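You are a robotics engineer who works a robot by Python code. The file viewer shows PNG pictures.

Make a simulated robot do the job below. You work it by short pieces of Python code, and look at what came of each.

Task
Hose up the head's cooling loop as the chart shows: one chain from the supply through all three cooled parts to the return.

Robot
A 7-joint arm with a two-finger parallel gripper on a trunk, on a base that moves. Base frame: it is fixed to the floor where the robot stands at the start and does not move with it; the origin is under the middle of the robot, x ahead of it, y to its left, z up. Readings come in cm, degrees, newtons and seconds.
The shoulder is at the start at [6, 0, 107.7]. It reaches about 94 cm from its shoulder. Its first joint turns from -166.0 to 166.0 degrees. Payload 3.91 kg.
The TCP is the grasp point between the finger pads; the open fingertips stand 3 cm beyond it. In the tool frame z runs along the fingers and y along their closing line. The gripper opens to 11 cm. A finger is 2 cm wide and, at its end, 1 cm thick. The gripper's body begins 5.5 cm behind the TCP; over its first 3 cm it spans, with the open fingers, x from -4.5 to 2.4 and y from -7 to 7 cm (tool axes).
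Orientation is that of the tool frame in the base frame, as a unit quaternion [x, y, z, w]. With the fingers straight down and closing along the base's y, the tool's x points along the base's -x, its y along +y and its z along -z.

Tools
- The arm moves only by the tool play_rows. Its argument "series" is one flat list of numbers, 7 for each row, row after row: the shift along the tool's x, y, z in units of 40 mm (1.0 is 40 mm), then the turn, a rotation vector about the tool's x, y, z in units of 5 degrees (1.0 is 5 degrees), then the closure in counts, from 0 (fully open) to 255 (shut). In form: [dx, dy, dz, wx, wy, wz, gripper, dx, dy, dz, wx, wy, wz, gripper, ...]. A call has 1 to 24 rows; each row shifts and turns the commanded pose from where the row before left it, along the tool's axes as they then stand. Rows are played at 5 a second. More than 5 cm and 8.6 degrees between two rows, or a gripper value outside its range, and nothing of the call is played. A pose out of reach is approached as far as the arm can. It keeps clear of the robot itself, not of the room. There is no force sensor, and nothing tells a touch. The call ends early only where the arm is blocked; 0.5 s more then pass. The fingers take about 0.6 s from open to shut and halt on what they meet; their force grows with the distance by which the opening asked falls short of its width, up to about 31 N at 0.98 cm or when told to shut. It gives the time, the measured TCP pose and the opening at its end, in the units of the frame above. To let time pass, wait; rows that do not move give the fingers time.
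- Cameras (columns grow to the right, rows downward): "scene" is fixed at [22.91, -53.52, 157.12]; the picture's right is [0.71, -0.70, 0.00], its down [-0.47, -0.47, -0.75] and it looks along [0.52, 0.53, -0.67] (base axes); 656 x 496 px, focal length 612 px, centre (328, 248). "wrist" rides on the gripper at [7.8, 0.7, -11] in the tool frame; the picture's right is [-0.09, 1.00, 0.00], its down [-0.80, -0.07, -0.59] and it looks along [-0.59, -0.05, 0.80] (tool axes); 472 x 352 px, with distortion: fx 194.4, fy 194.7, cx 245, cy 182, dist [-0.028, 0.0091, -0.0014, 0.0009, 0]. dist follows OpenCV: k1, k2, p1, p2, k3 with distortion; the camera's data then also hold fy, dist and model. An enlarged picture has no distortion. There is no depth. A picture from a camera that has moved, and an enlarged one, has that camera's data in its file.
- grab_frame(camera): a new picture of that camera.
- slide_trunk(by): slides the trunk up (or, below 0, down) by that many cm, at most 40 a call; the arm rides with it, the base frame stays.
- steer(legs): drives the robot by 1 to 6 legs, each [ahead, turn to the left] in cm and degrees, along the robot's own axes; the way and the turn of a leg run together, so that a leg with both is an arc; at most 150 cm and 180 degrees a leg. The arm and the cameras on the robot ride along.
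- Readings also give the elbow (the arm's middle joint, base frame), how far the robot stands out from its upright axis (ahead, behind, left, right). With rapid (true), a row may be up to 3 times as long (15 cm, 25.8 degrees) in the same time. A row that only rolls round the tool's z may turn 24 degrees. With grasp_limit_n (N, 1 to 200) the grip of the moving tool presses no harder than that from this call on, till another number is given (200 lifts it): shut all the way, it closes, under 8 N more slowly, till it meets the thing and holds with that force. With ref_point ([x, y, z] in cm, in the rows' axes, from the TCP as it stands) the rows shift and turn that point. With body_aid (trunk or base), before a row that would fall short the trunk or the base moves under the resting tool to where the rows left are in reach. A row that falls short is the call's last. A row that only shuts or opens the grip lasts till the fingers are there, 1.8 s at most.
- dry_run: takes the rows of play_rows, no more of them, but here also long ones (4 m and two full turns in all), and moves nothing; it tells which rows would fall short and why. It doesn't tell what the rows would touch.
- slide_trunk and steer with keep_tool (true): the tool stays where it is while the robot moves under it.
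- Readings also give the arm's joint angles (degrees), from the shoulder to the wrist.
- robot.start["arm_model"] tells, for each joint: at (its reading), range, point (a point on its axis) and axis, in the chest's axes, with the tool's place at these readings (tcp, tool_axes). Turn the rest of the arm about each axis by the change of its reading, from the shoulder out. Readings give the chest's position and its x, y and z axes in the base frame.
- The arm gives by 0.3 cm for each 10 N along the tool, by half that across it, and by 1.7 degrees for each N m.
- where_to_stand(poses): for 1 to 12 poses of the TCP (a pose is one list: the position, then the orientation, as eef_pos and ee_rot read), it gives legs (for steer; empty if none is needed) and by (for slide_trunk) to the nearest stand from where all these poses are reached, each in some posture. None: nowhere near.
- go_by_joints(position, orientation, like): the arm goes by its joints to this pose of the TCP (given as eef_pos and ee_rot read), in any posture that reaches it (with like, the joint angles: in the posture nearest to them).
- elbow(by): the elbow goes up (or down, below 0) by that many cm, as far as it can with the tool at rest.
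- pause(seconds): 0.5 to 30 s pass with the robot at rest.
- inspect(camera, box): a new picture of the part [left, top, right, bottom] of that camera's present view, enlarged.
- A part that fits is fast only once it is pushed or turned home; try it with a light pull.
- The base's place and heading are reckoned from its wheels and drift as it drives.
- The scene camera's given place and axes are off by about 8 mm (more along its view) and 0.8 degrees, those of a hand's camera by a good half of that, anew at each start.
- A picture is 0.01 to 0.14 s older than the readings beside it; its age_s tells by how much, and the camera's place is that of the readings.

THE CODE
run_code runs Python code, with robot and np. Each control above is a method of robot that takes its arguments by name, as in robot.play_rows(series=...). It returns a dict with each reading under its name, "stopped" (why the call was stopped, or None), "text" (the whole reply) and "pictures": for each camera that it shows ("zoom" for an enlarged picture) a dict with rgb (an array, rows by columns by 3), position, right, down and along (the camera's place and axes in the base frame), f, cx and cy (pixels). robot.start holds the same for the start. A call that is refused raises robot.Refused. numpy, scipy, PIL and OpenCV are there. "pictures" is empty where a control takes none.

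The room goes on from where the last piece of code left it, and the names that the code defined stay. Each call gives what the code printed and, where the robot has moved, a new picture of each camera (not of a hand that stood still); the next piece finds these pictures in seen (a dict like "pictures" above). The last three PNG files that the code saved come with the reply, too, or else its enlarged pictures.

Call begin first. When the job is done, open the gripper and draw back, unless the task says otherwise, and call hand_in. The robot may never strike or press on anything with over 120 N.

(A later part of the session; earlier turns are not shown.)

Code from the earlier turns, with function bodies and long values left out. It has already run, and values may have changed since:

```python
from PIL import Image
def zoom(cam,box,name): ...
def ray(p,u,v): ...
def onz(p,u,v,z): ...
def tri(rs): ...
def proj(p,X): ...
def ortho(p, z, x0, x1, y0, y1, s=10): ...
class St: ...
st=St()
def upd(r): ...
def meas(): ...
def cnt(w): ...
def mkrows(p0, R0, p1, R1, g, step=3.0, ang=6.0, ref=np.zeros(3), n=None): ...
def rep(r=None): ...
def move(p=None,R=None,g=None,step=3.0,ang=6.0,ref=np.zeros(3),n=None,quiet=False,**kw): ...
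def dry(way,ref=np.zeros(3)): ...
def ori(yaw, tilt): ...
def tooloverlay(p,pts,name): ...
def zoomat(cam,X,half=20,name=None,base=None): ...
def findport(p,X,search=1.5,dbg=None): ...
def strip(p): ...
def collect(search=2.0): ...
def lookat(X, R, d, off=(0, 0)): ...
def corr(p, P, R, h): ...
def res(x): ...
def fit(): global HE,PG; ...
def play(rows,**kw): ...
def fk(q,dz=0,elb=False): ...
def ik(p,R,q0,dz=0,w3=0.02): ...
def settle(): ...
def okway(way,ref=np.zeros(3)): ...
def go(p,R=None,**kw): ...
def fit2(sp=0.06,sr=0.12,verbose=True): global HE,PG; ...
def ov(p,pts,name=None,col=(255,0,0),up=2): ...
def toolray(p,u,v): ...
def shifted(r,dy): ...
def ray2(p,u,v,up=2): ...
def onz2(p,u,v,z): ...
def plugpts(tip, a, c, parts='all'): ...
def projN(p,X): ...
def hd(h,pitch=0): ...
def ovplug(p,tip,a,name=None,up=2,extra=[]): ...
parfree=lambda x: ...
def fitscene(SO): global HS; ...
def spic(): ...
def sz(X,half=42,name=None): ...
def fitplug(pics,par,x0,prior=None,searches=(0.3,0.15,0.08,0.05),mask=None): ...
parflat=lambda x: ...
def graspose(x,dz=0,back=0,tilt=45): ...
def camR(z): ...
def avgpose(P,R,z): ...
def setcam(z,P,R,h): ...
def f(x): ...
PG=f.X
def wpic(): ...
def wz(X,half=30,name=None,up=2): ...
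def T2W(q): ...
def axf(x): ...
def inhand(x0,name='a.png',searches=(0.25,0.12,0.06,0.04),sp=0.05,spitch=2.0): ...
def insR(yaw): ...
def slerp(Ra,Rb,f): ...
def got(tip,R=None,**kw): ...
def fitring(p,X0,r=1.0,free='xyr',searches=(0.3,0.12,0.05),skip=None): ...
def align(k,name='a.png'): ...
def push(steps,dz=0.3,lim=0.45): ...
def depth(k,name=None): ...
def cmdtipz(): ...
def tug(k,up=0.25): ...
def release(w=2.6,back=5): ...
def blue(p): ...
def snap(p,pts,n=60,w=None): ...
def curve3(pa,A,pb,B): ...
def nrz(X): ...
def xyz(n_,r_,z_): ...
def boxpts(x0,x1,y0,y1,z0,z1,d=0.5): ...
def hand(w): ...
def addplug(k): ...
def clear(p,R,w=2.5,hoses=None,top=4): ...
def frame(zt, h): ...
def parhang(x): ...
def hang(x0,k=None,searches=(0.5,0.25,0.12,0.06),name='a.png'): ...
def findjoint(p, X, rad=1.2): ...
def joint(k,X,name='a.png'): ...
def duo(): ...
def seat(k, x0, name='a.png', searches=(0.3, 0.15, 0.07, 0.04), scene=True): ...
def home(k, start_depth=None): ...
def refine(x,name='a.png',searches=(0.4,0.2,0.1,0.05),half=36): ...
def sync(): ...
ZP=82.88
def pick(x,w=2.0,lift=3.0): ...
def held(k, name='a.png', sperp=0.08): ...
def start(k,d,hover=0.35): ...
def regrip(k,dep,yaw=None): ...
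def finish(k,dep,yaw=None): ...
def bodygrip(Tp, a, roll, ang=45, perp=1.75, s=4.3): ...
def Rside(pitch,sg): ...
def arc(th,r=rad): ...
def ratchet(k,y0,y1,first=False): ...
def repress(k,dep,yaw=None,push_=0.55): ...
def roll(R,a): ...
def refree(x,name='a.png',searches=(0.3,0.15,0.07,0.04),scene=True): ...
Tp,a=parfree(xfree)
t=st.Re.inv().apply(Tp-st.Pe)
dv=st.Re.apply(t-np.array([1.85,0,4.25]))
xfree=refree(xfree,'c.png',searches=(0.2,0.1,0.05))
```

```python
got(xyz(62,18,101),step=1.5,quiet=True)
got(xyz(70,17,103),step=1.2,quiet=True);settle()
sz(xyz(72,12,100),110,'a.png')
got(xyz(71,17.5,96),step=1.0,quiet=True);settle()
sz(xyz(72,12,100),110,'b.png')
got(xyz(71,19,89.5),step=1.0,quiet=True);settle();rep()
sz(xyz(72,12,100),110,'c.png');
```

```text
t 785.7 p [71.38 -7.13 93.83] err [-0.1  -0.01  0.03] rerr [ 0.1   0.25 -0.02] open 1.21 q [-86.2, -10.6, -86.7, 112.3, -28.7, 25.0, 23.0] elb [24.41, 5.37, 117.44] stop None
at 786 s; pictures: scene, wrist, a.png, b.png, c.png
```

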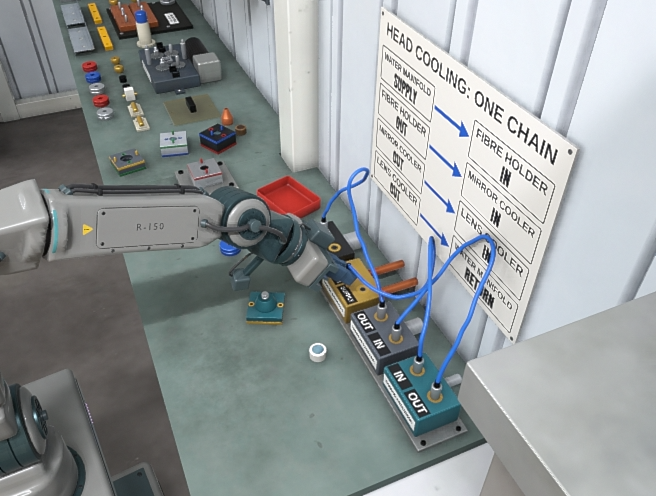

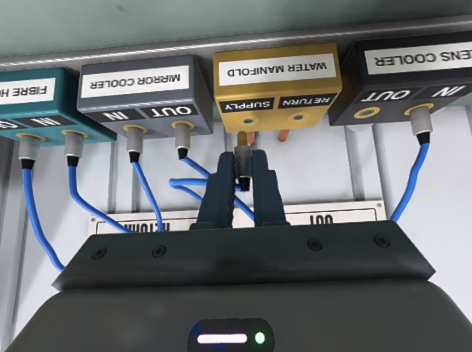

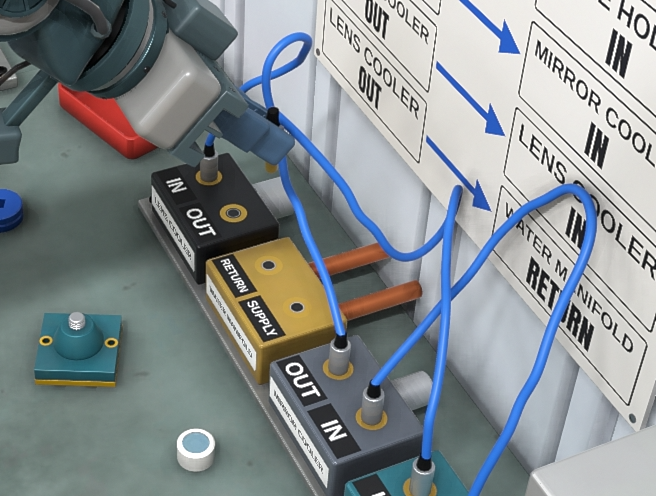

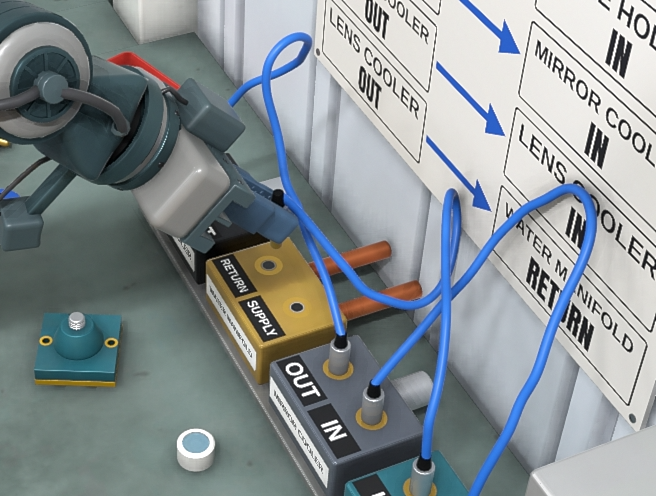

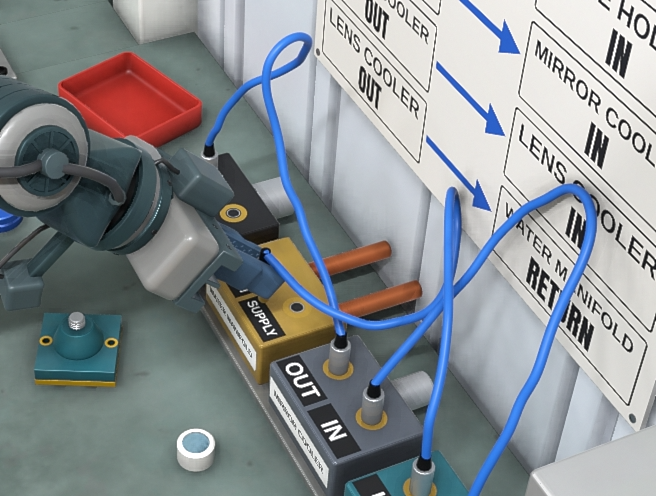

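```python
got(PG['SU']+[0,0,1.0],insR(-21),step=0.7,quiet=True);settle();rep()
sz(xyz(74,14,94),70,'b.png')
sync();d,a=held('SU',sperp=0.12)
```

```text
t 787.6 p [74.51 -7.68 92.47] err [-0.02  0.06  0.09] rerr [0.06 0.26 0.09] open 1.21 q [-109.4, -13.7, -107.7, 108.8, -36.6, 24.9, 29.9] elb [27.55, 3.35, 116.56] stop None
inhand [ 1.88 -0.    4.2  45.25  0.02] perp 1.65 tip-port [-0.27  0.05  1.1 ] lean [-0.11 -0.09] ring off [ 0.11 -0.02 -0.03]
at 789 s; pictures: scene, wrist, b.png, a.png
```

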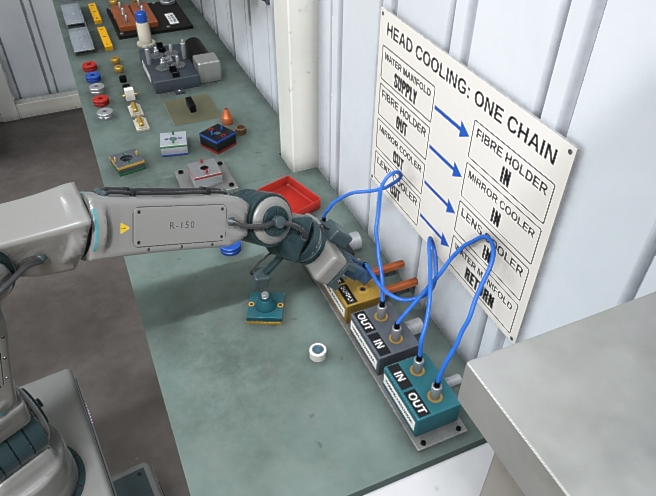

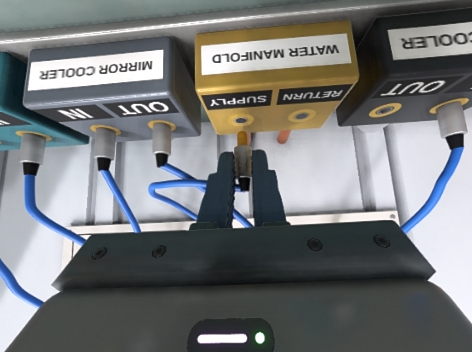

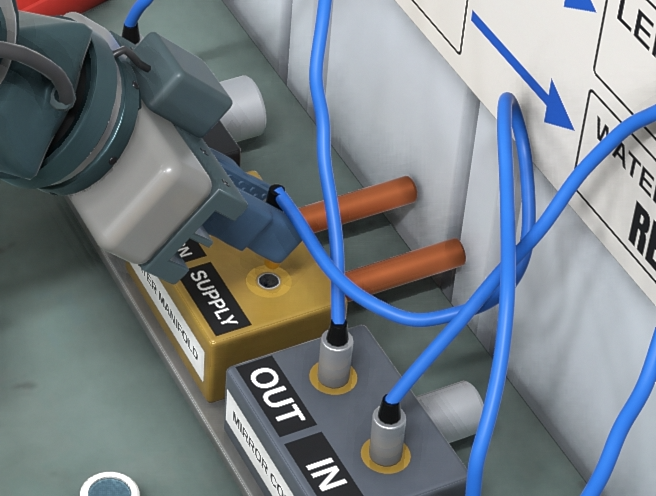

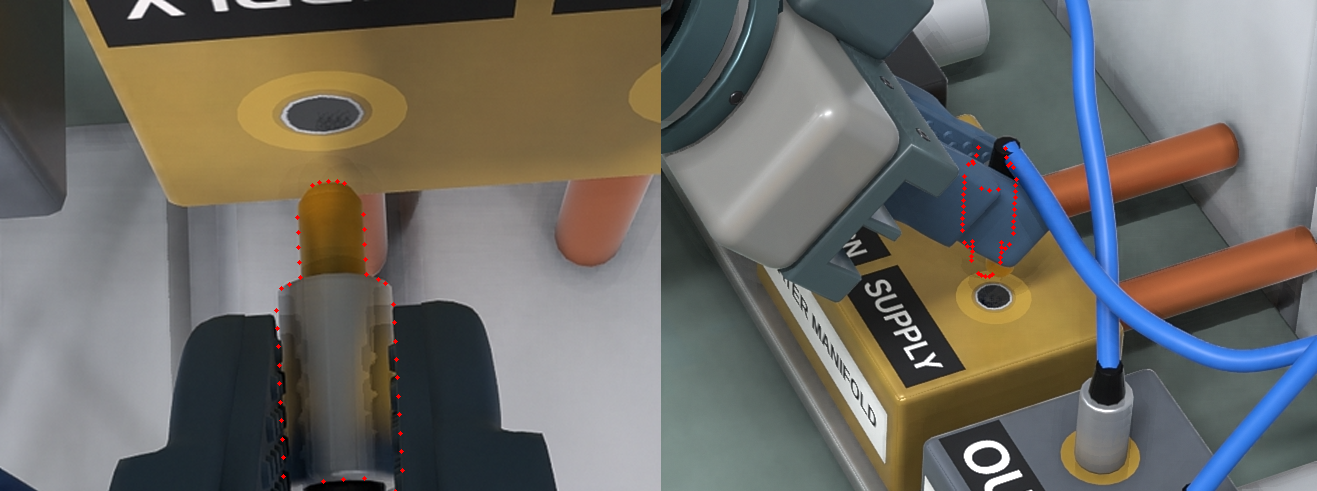

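```python
st.ih=st.ih+np.array([-0.13,0,0.15,1.5,0])
d,a=held('SU',sperp=0.15)
sz(T2W(st.tip)+[0,0,1.5],25,'b.png');
```

```text
inhand [ 1.8  -0.01  4.43 47.74  0.63] perp 2.01 tip-port [-0.03  0.04  0.99] lean [-2.6   0.52] ring off [ 0.1  -0.02 -0.03]
at 789 s; pictures: scene, wrist, a.png, b.png
```

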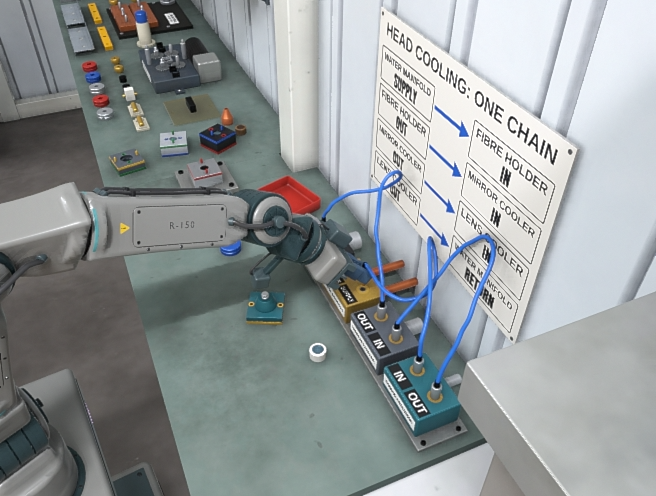

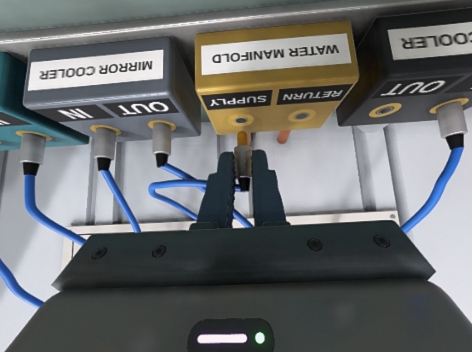

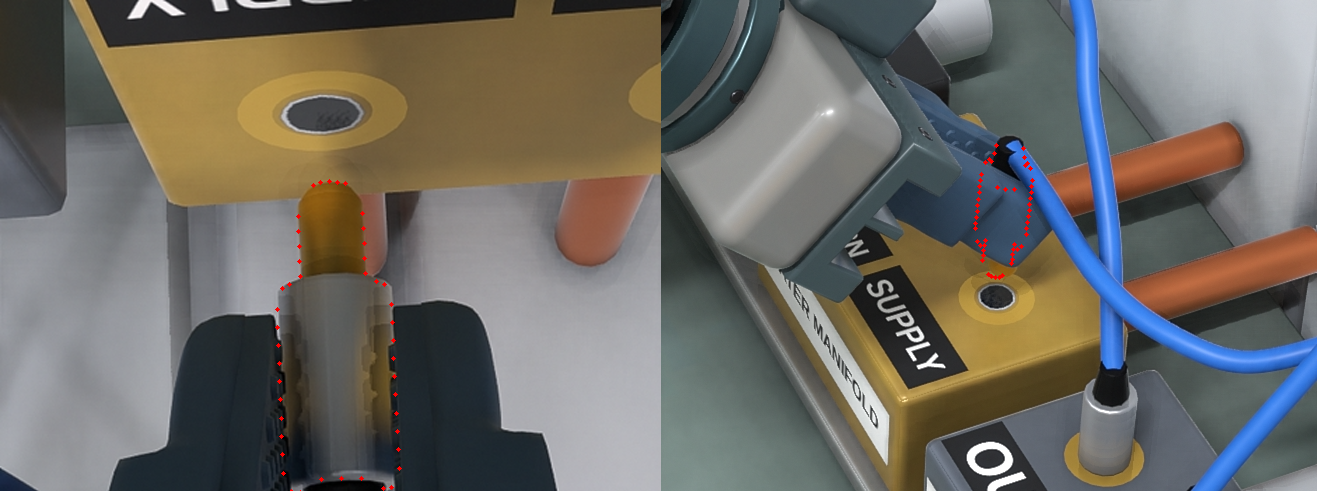

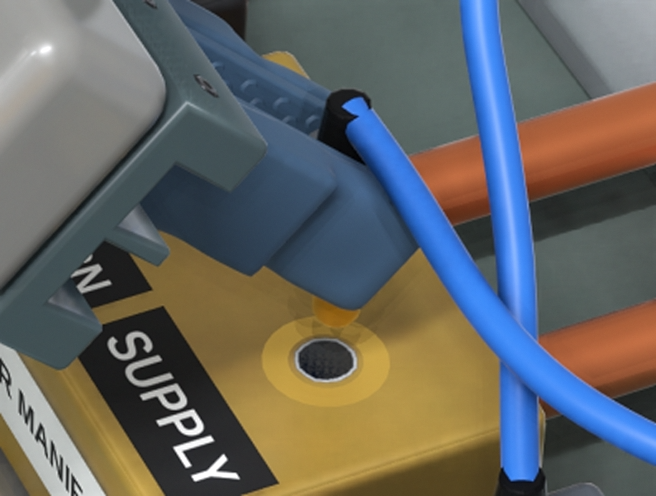

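```python
zs=sz(T2W(st.tip)+[0,0,1.5],25)
print('port',proj(zs,PG['SU']),'vertical at tip',proj(zs,PG['SU']+[0,0,1.0]),'at relief',proj(zs,PG['SU']+[0,0,5.7]),'px/cm',zs['f']/np.linalg.norm(PG['SU']-zs['position']))
print('fit tip',proj(zs,T2W(st.tip)),'fit relief',proj(zs,T2W(st.tip-4.7*st.ax)))
ov(zs,[PG['SU'],PG['SU']+[0,0,1.0],PG['SU']+[0,0,5.7]],'b.png');
```

```text
port [325.37 360.28] vertical at tip [327.6  316.95] at relief [338.53 105.22] px/cm 60.94056462936783
fit tip [330.66 316.63] fit relief [355.01 103.22]
at 789 s; pictures: b.png
```

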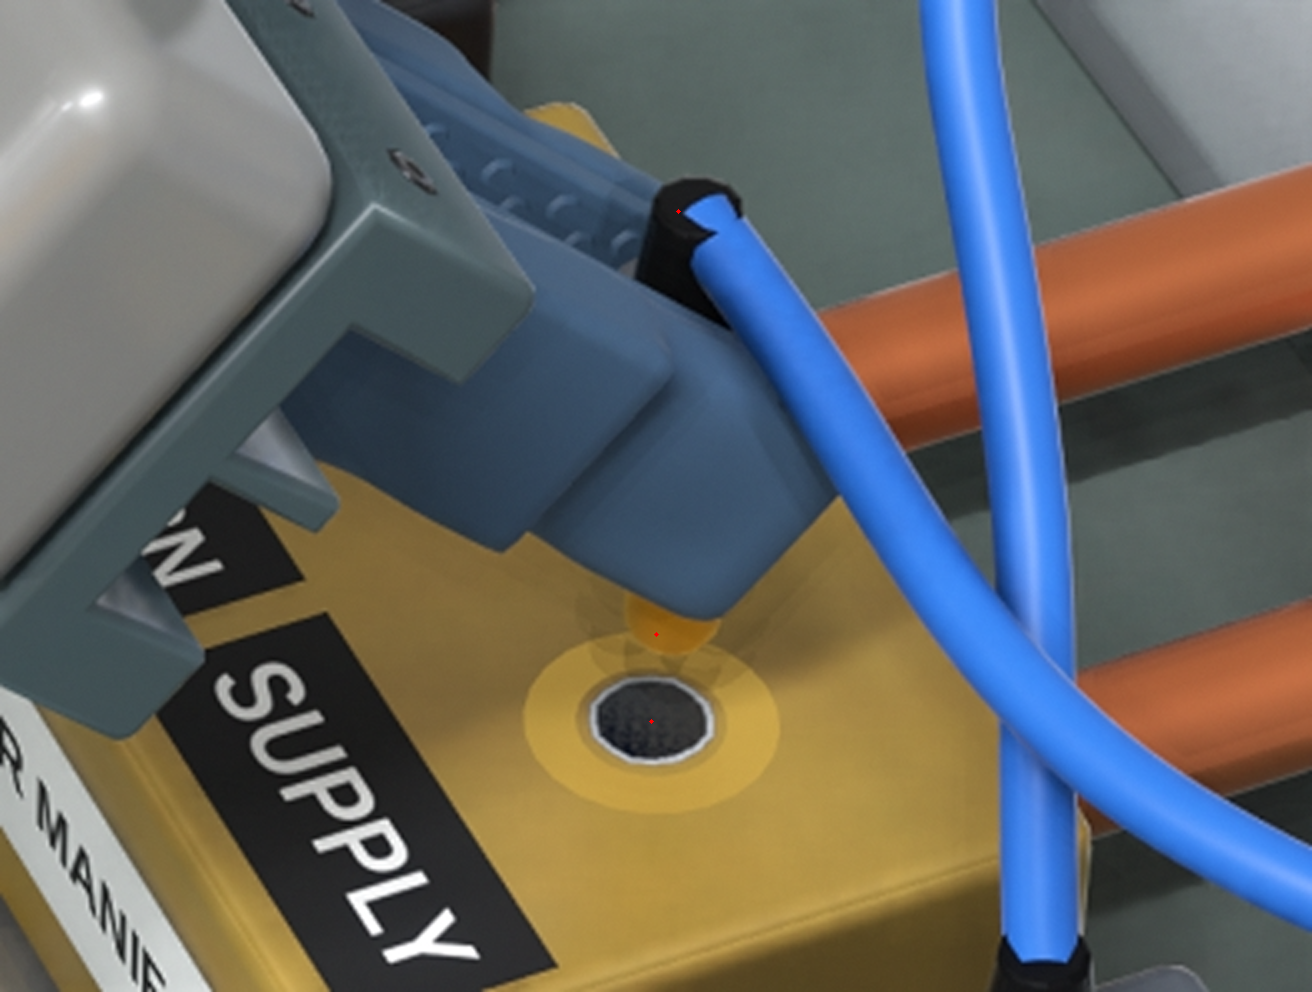

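```python
st.ih=np.array([1.73,-0.01,4.60,45.5,0.2]);st.tip=st.ih[:3].copy();st.ax=axf(st.ih)
move(st.p+xyz(-0.17,-0.04,-0.55),quiet=True,step=0.4);settle()
def look(k,name='b.png'):
    wpic();tip=T2W(st.tip);h=tip[2]-87.08
    zs=sz(PG[k]+[0,0,2.0],25);zw=wz(PG[k]+[0,0,1.2],30)
    xr,er=fitring(zw,PG[k],1.05,'xy')
    A1=ov(zs,[PG[k],PG[k]+[0,0,h],PG[k]+[0,0,h+4.7]],up=1.4);B1=ov(zw,[xr[:3]+[0,0,s] for s in (0,h,h+1.3,h+3.7)],up=1.97);H=min(A1.shape[0],B1.shape[0])
    Image.fromarray(np.hstack([A1[:H,200:720],B1[:H,150:780]])).save(name);print('tip-port',nrz(tip-PG[k]),'ring off',nrz(xr[:3]-PG[k]),'err',nrz(st.Pe-st.p))
look('SU')
```

```text
tip-port [0.1  0.04 0.28] ring off [ 0.01 -0.03  0.  ] err [ 0.04  0.05 -0.06]
at 790 s; pictures: scene, wrist, b.png
```

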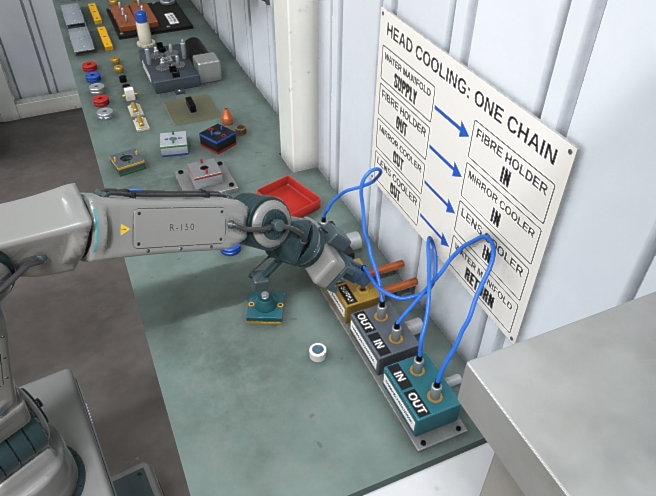

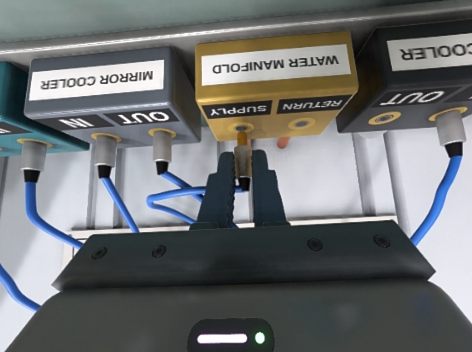

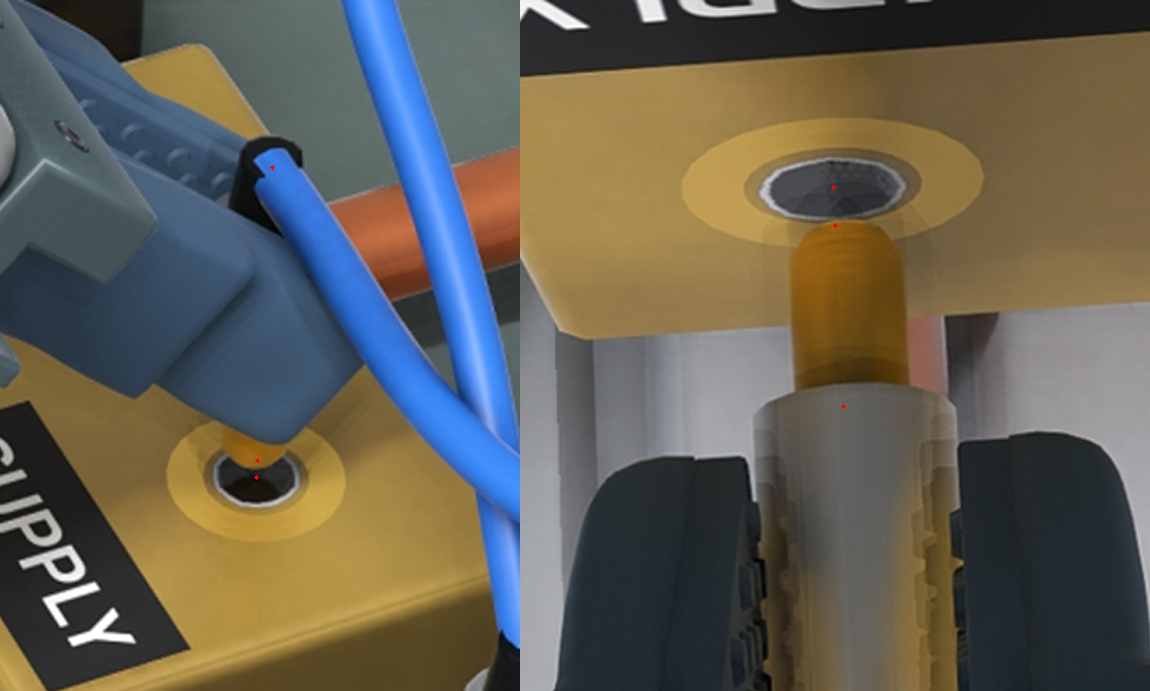

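```python
def sink(k):
    for i in range(6):
        settle();dep=depth(k,'b.png');e=nrz(st.Pe-st.p);print('depth %.2f'%dep,'err',e,st.r['opening'])
        if dep>0.68 or e[2]>0.5: break
        move(st.p-[0,0,0.2],quiet=True)
    return dep
move(st.p+xyz(-0.03,-0.08,0),quiet=True);move(st.p-[0,0,0.6],step=0.2,quiet=True)
dep=sink('SU');look('SU','c.png')
```

```text
depth 0.23 err [-0.02  0.07  0.06] 1.21
depth 0.37 err [0.07 0.18 0.08] 1.21
depth 0.60 err [0.05 0.1  0.06] 1.21
depth 0.72 err [-0.08  0.13  0.11] 1.21
tip-port [-0.02  0.04 -0.74] ring off [-0.06  0.03  0.  ] err [-0.08  0.13  0.11]
at 795 s; pictures: scene, wrist, b.png, c.png
```

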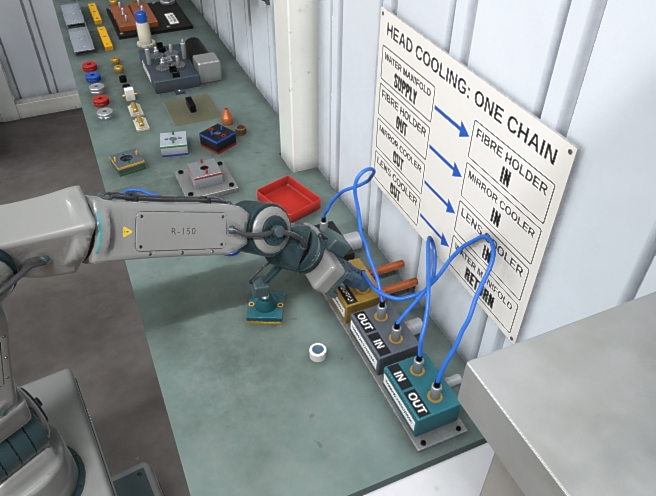

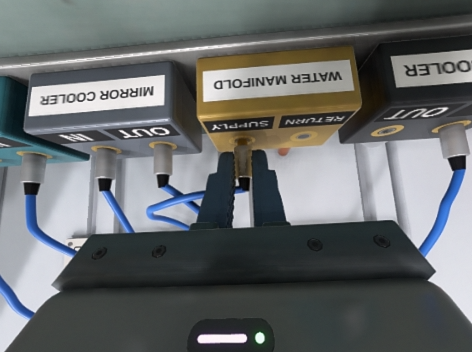

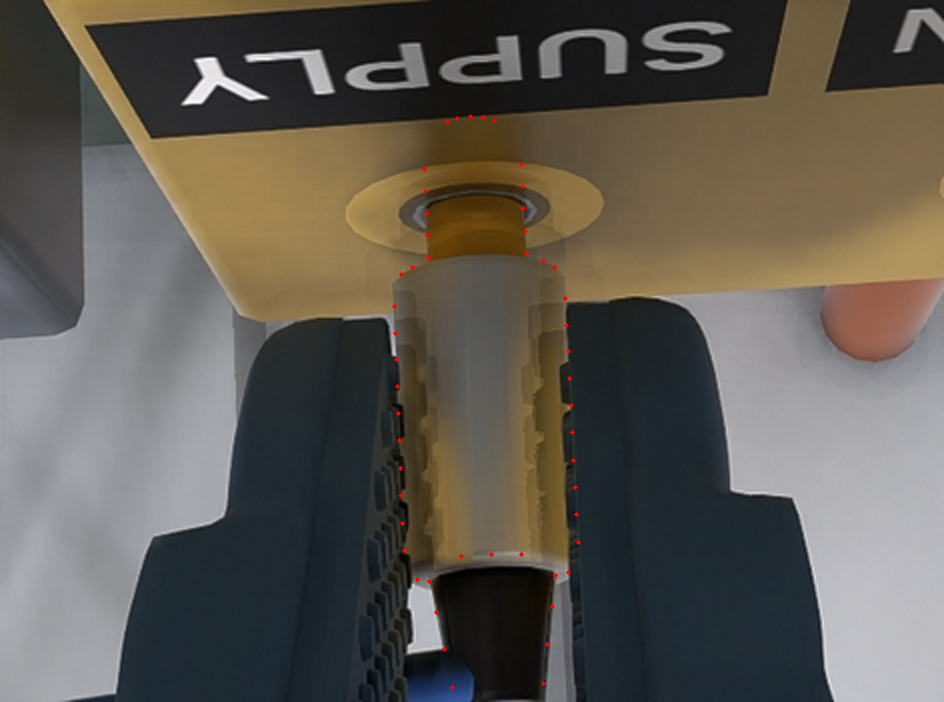

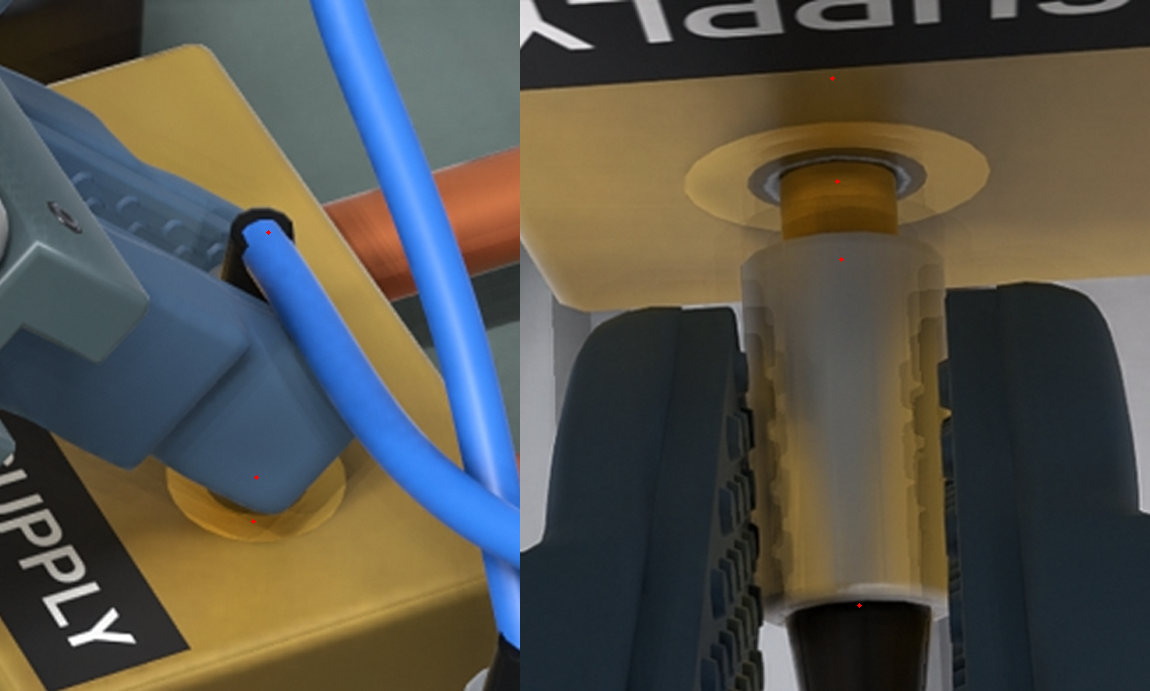

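```python
d=home('SU');look('SU','c.png')
```

```text
cmd -1.16 depth 0.83 err [-0.02  0.07  0.3 ]
cmd -1.46 depth 0.93 err [-0.04  0.05  0.56]
cmd -1.60 depth 1.23 err [-0.06  0.12  0.36]
cmd -1.74 depth 1.38 err [0.   0.04 0.36]
final depth 1.38 [0.02 0.08 0.37]
tip-port [ 0.11 -0.01 -1.44] ring off [-0.06 -0.01  0.  ] err [0.02 0.08 0.37]
at 800 s; pictures: scene, wrist, a.png, c.png
```

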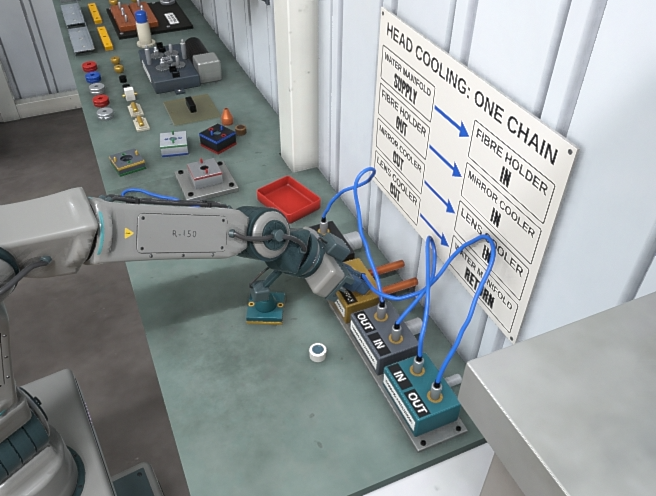

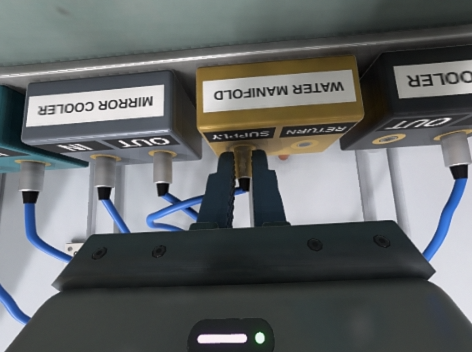

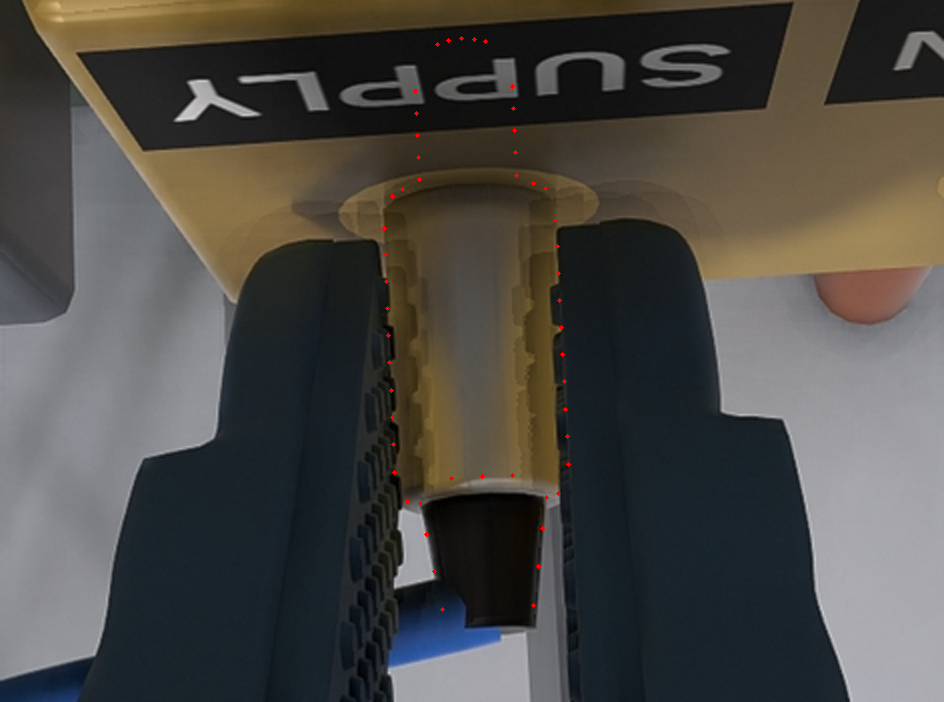

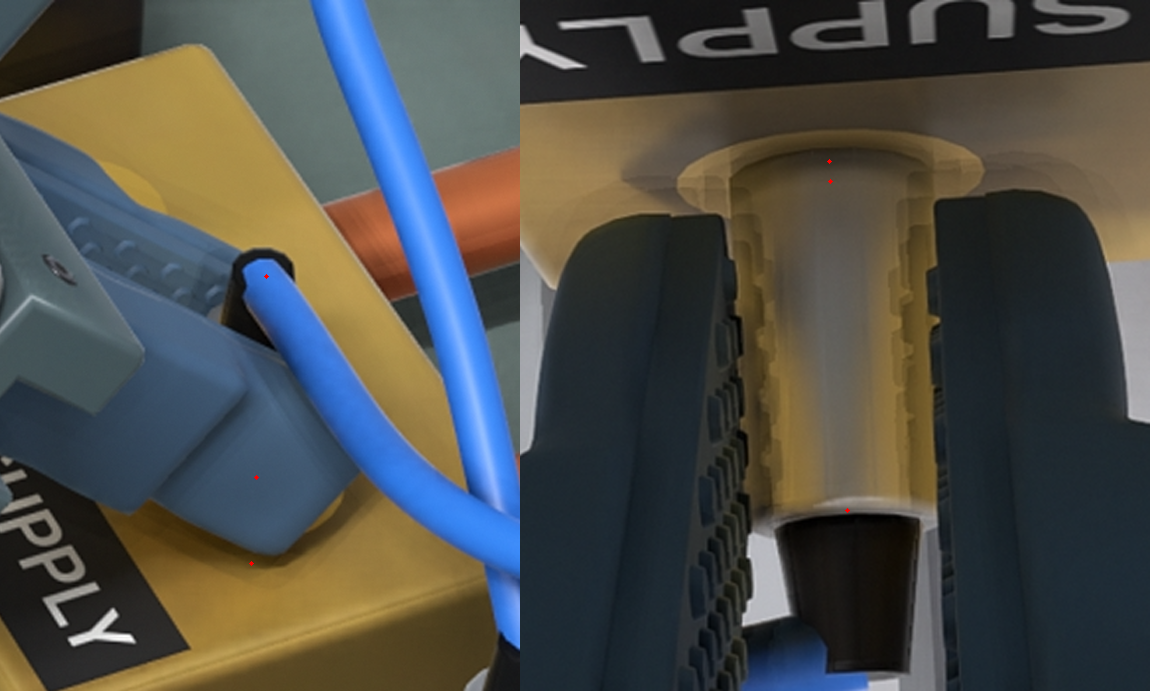

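```python
d=tug('SU',0.2)
move(g=cnt(2.4),quiet=True)
move(st.p+xyz(-2.5,0,0.8),step=1.0,quiet=True);move(st.p+xyz(-1.5,0,2.5),step=1.2,quiet=True)
addplug('SU');seat('SU',[1.3,0,0],'b.png');
sz(xyz(74,18,96),110,'c.png');
```

```text
cmd tip z -1.18 tip z -1.40 err n,row,z [ 0.02  0.03 -0.21] rerr [0.29 0.19 0.15] 1.21
depth under pull 1.39
SU depth 1.33 lean [-0.09 -0.12] off [-0.02  0.  ] e 0.003 err [ 0.03  0.02 -0.04]
at 805 s; pictures: scene, wrist, a.png, b.png, c.png
```

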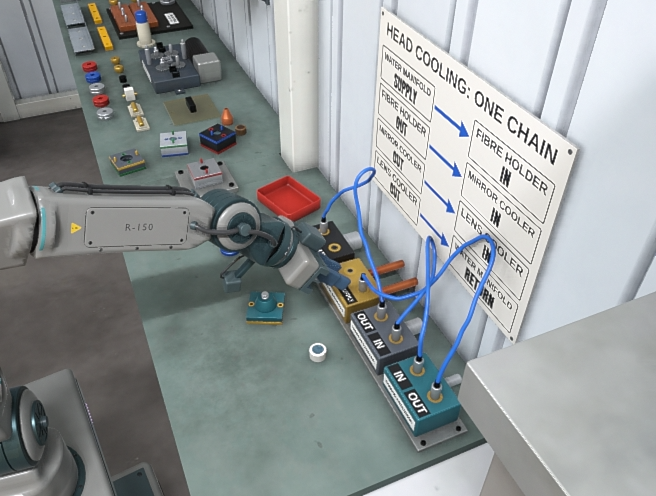

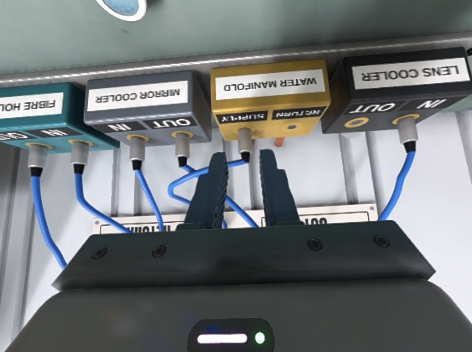

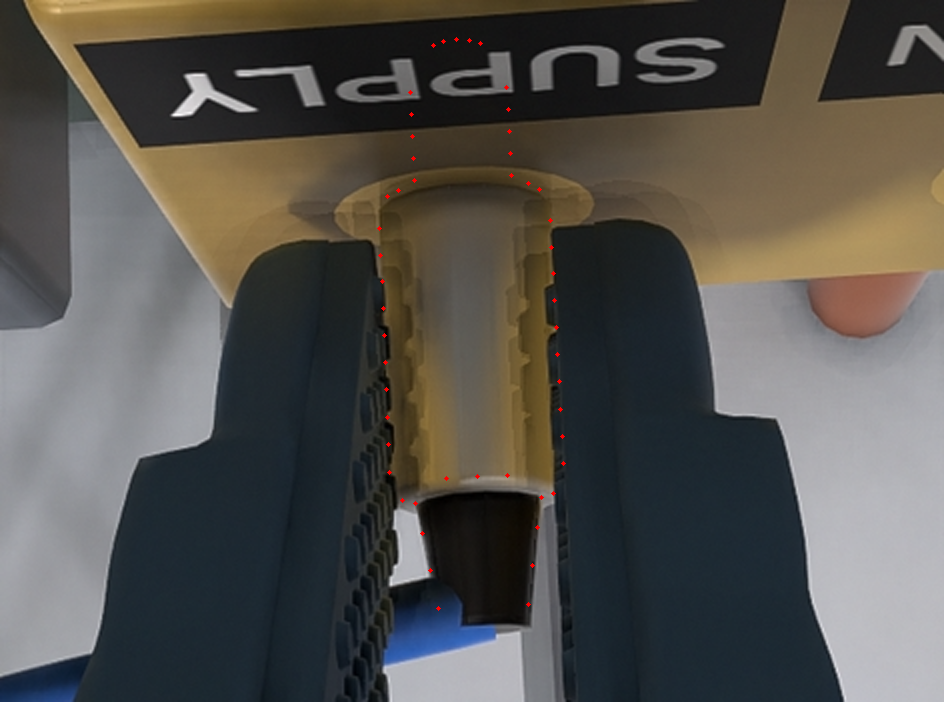

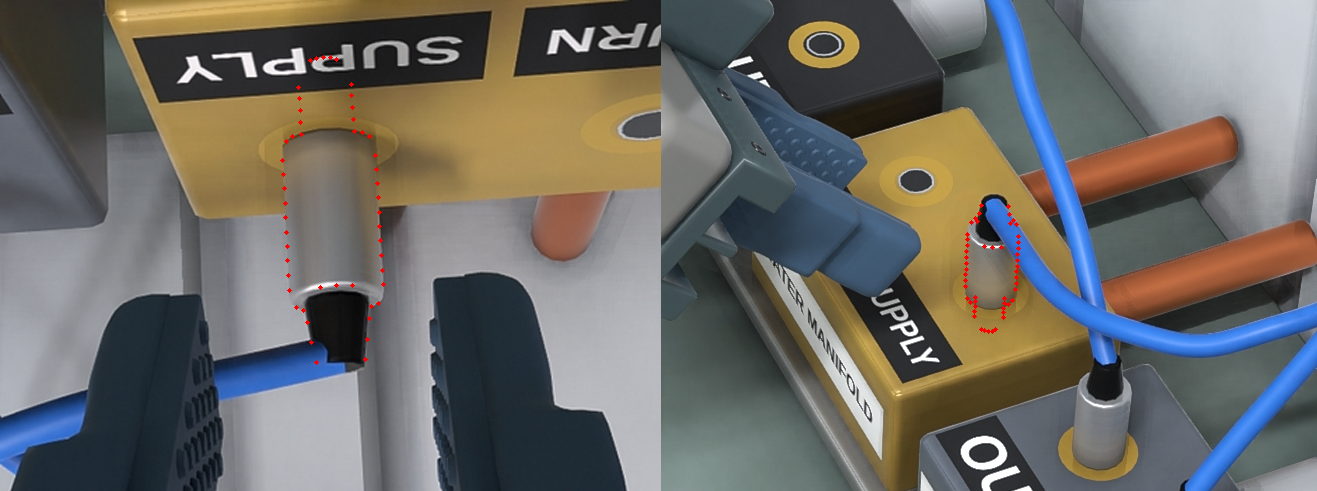

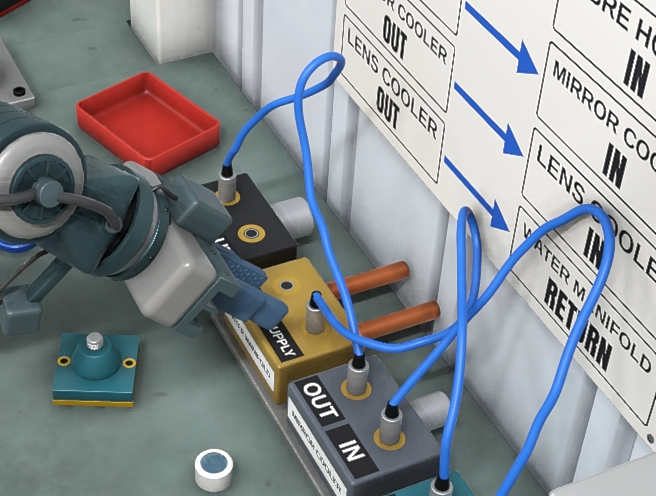

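```python
go(xyz(60,24,100),ori(-21,45),quiet=True);settle()
s_=spic()
tD1=onz(s_,235,215,ZP);tD2=onz(s_,226,226,ZP);hD1=onz(s_,213,210.5,ZP);print(tD1,nrz(tD1),tD2,nrz(tD2),np.degrees(np.arctan2(*(tD1-hD1)[1::-1])))
xD1=np.array([tD1[0],tD1[1],-66.])
pH,RH=graspose(xD1,7)
Ra=ori(-21,45);Rb=ori(-66,45)
way=[(xyz(58,36,102),roll(ori(-40,45),-60)),(xyz(58,48,100),roll(Rb,-130)),(pH+[0,0,3],roll(Rb,-175)),(pH,RH),graspose(xD1,0)]
print(okway(way))
for p_,R_ in way: print(nrz(p_),clear(p_,R_,2.0))
sz((tD1+tD2)/2,60,'a.png');
```

```text
[76.49 26.01 82.88] [62.06 51.73 82.88] [73.14 24.55 82.88] [59.46 49.15 82.88] -62.38541866005915
True
[ 58.  36. 102.] [('fing-tealtop', 14.64), ('fing-puck', 15.01), ('fing-blkLO', 15.78), ('fing-teal', 15.81)]
[ 58.  48. 100.] [('fing-puck', 12.55), ('fing-bench', 14.31), ('fing-tray', 15.19), ('body-mounttop', 15.23)]
[59.02 54.77 94.74] [('fing-mounttop', 7.8), ('body-mounttop', 8.36), ('fing-bench', 9.74), ('fing-tray', 9.74)]
[59.02 54.77 91.74] [('body-mounttop', 5.3), ('fing-mounttop', 5.79), ('fing-bench', 6.85), ('fing-mount', 7.46)]
[59.02 54.77 84.74] [('body-mounttop', -0.96), ('fing-bench', -0.15), ('fing-mounttop', 2.24), ('fing-mount', 2.83)]
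at 807 s; pictures: scene, wrist, a.png
```

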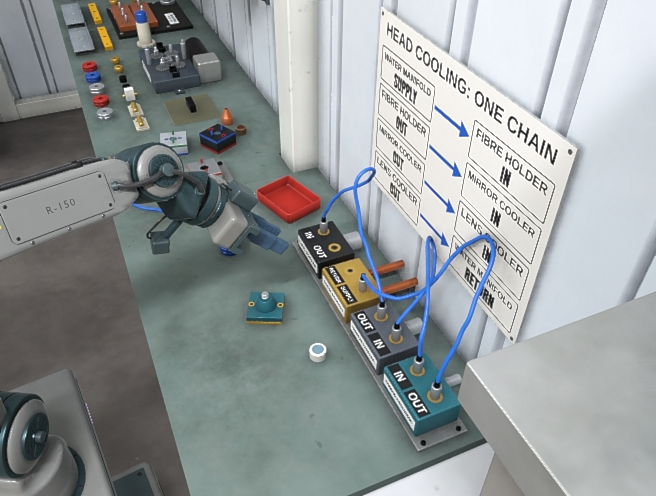

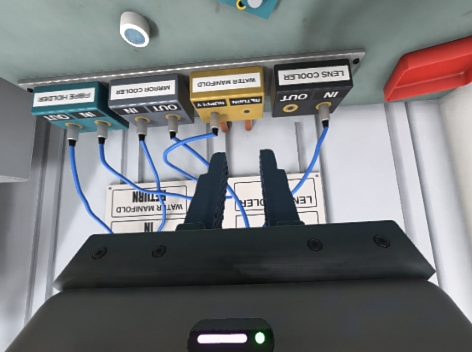

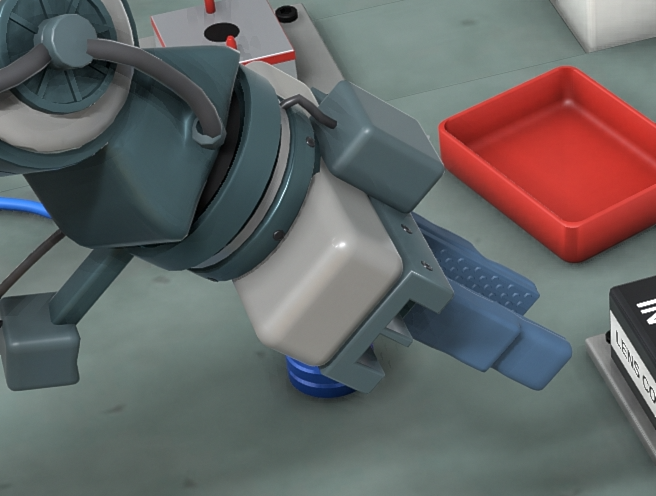

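```python
go(xyz(58,36,102),roll(ori(-40,45),-60),ang=8,quiet=True);settle()
wA=wz(xyz(60,62,85),70,'a.png')
go(xyz(58,48,100),roll(Rb,-130),ang=8,quiet=True)
go(xyz(54,62,104),ori(114,-15),ang=8,quiet=True);settle();rep()
wB=wz(xyz(60,60,85),75,'b.png')
```

```text
t 814.7 p [ 72.77  38.55 104.09] err [0.12 0.06 0.09] rerr [ 0.32 -0.44 -0.32] open 2.44 q [-51.3, 33.4, -9.8, 39.6, -10.1, 108.0, -88.1] elb [42.76, 26.83, 109.79] stop None
at 815 s; pictures: scene, wrist, a.png, b.png
```

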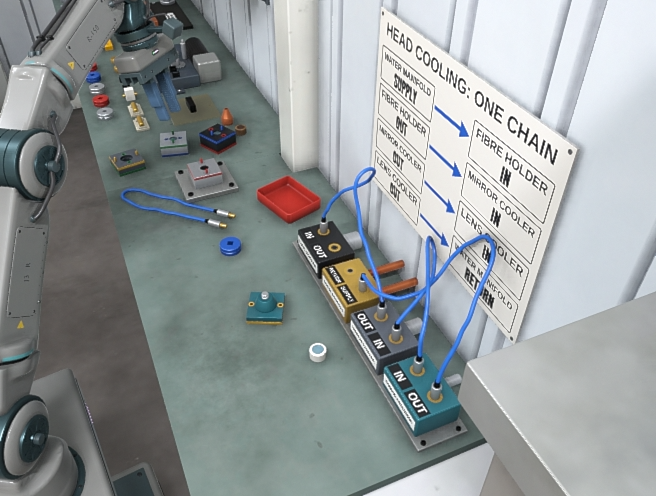

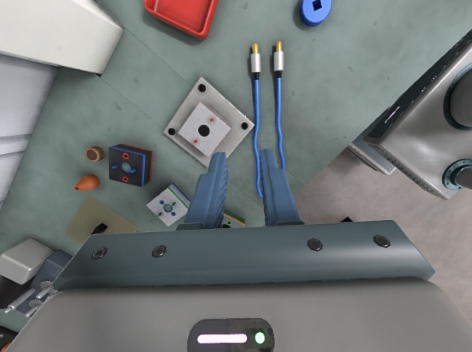

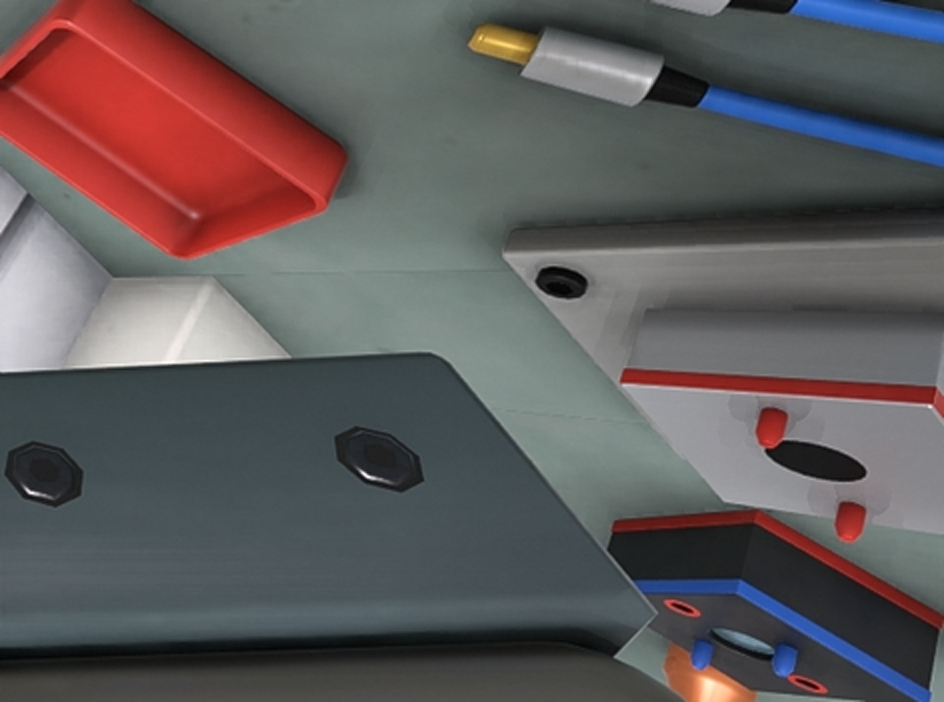

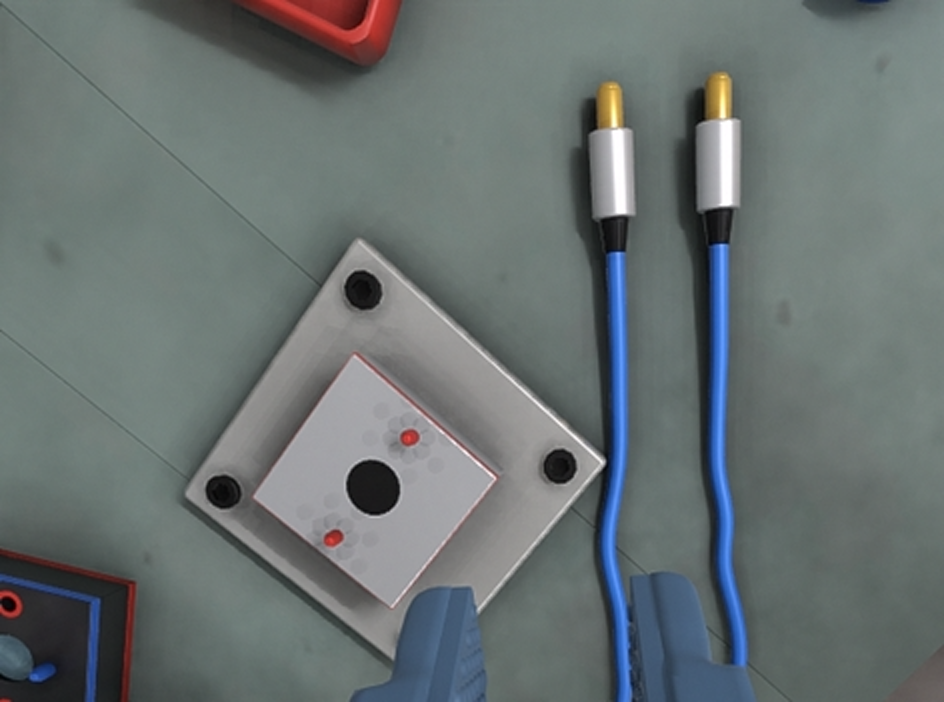

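```python
for nm,a_,b_ in [('corner n+',(622,383),(355,354)),('corner n-',(933,403),(497,478)),('pin1',(770,446),(409,437)),('pin2',(849,540),(332,539)),('base',(503,256),(359,238)),('tip',(470,42),(609,82))]:
    X,e=tri([ray2(wA,*a_),ray2(wB,*b_)]);print(nm,nrz(X),e)
t1=onz2(wB,609,82,ZP);h1=onz2(wB,615,251,ZP);xD1=np.r_[t1[:2],np.degrees(np.arctan2(*(t1-h1)[1::-1]))];print(xD1)
xD1=refine(xD1,'c.png')
```

```text
corner n+ [62.83 62.39 85.99] [0.06, 0.06]
corner n- [57.09 62.41 85.92] [0.05, 0.05]
pin1 [59.9  63.08 87.12] [0.09, 0.09]
pin2 [59.9  67.24 87.11] [0.09, 0.09]
base [65.33 59.84 83.26] [0.06, 0.06]
tip [61.97 51.33 83.07] [0.06, 0.06]
[ 76.31  25.58 -66.92]
plug [ 76.3   25.64 -66.62] shift [-0.01  0.05  0.3 ] e 0.007 z by size 82.96
at 815 s; pictures: scene, wrist, c.png
```

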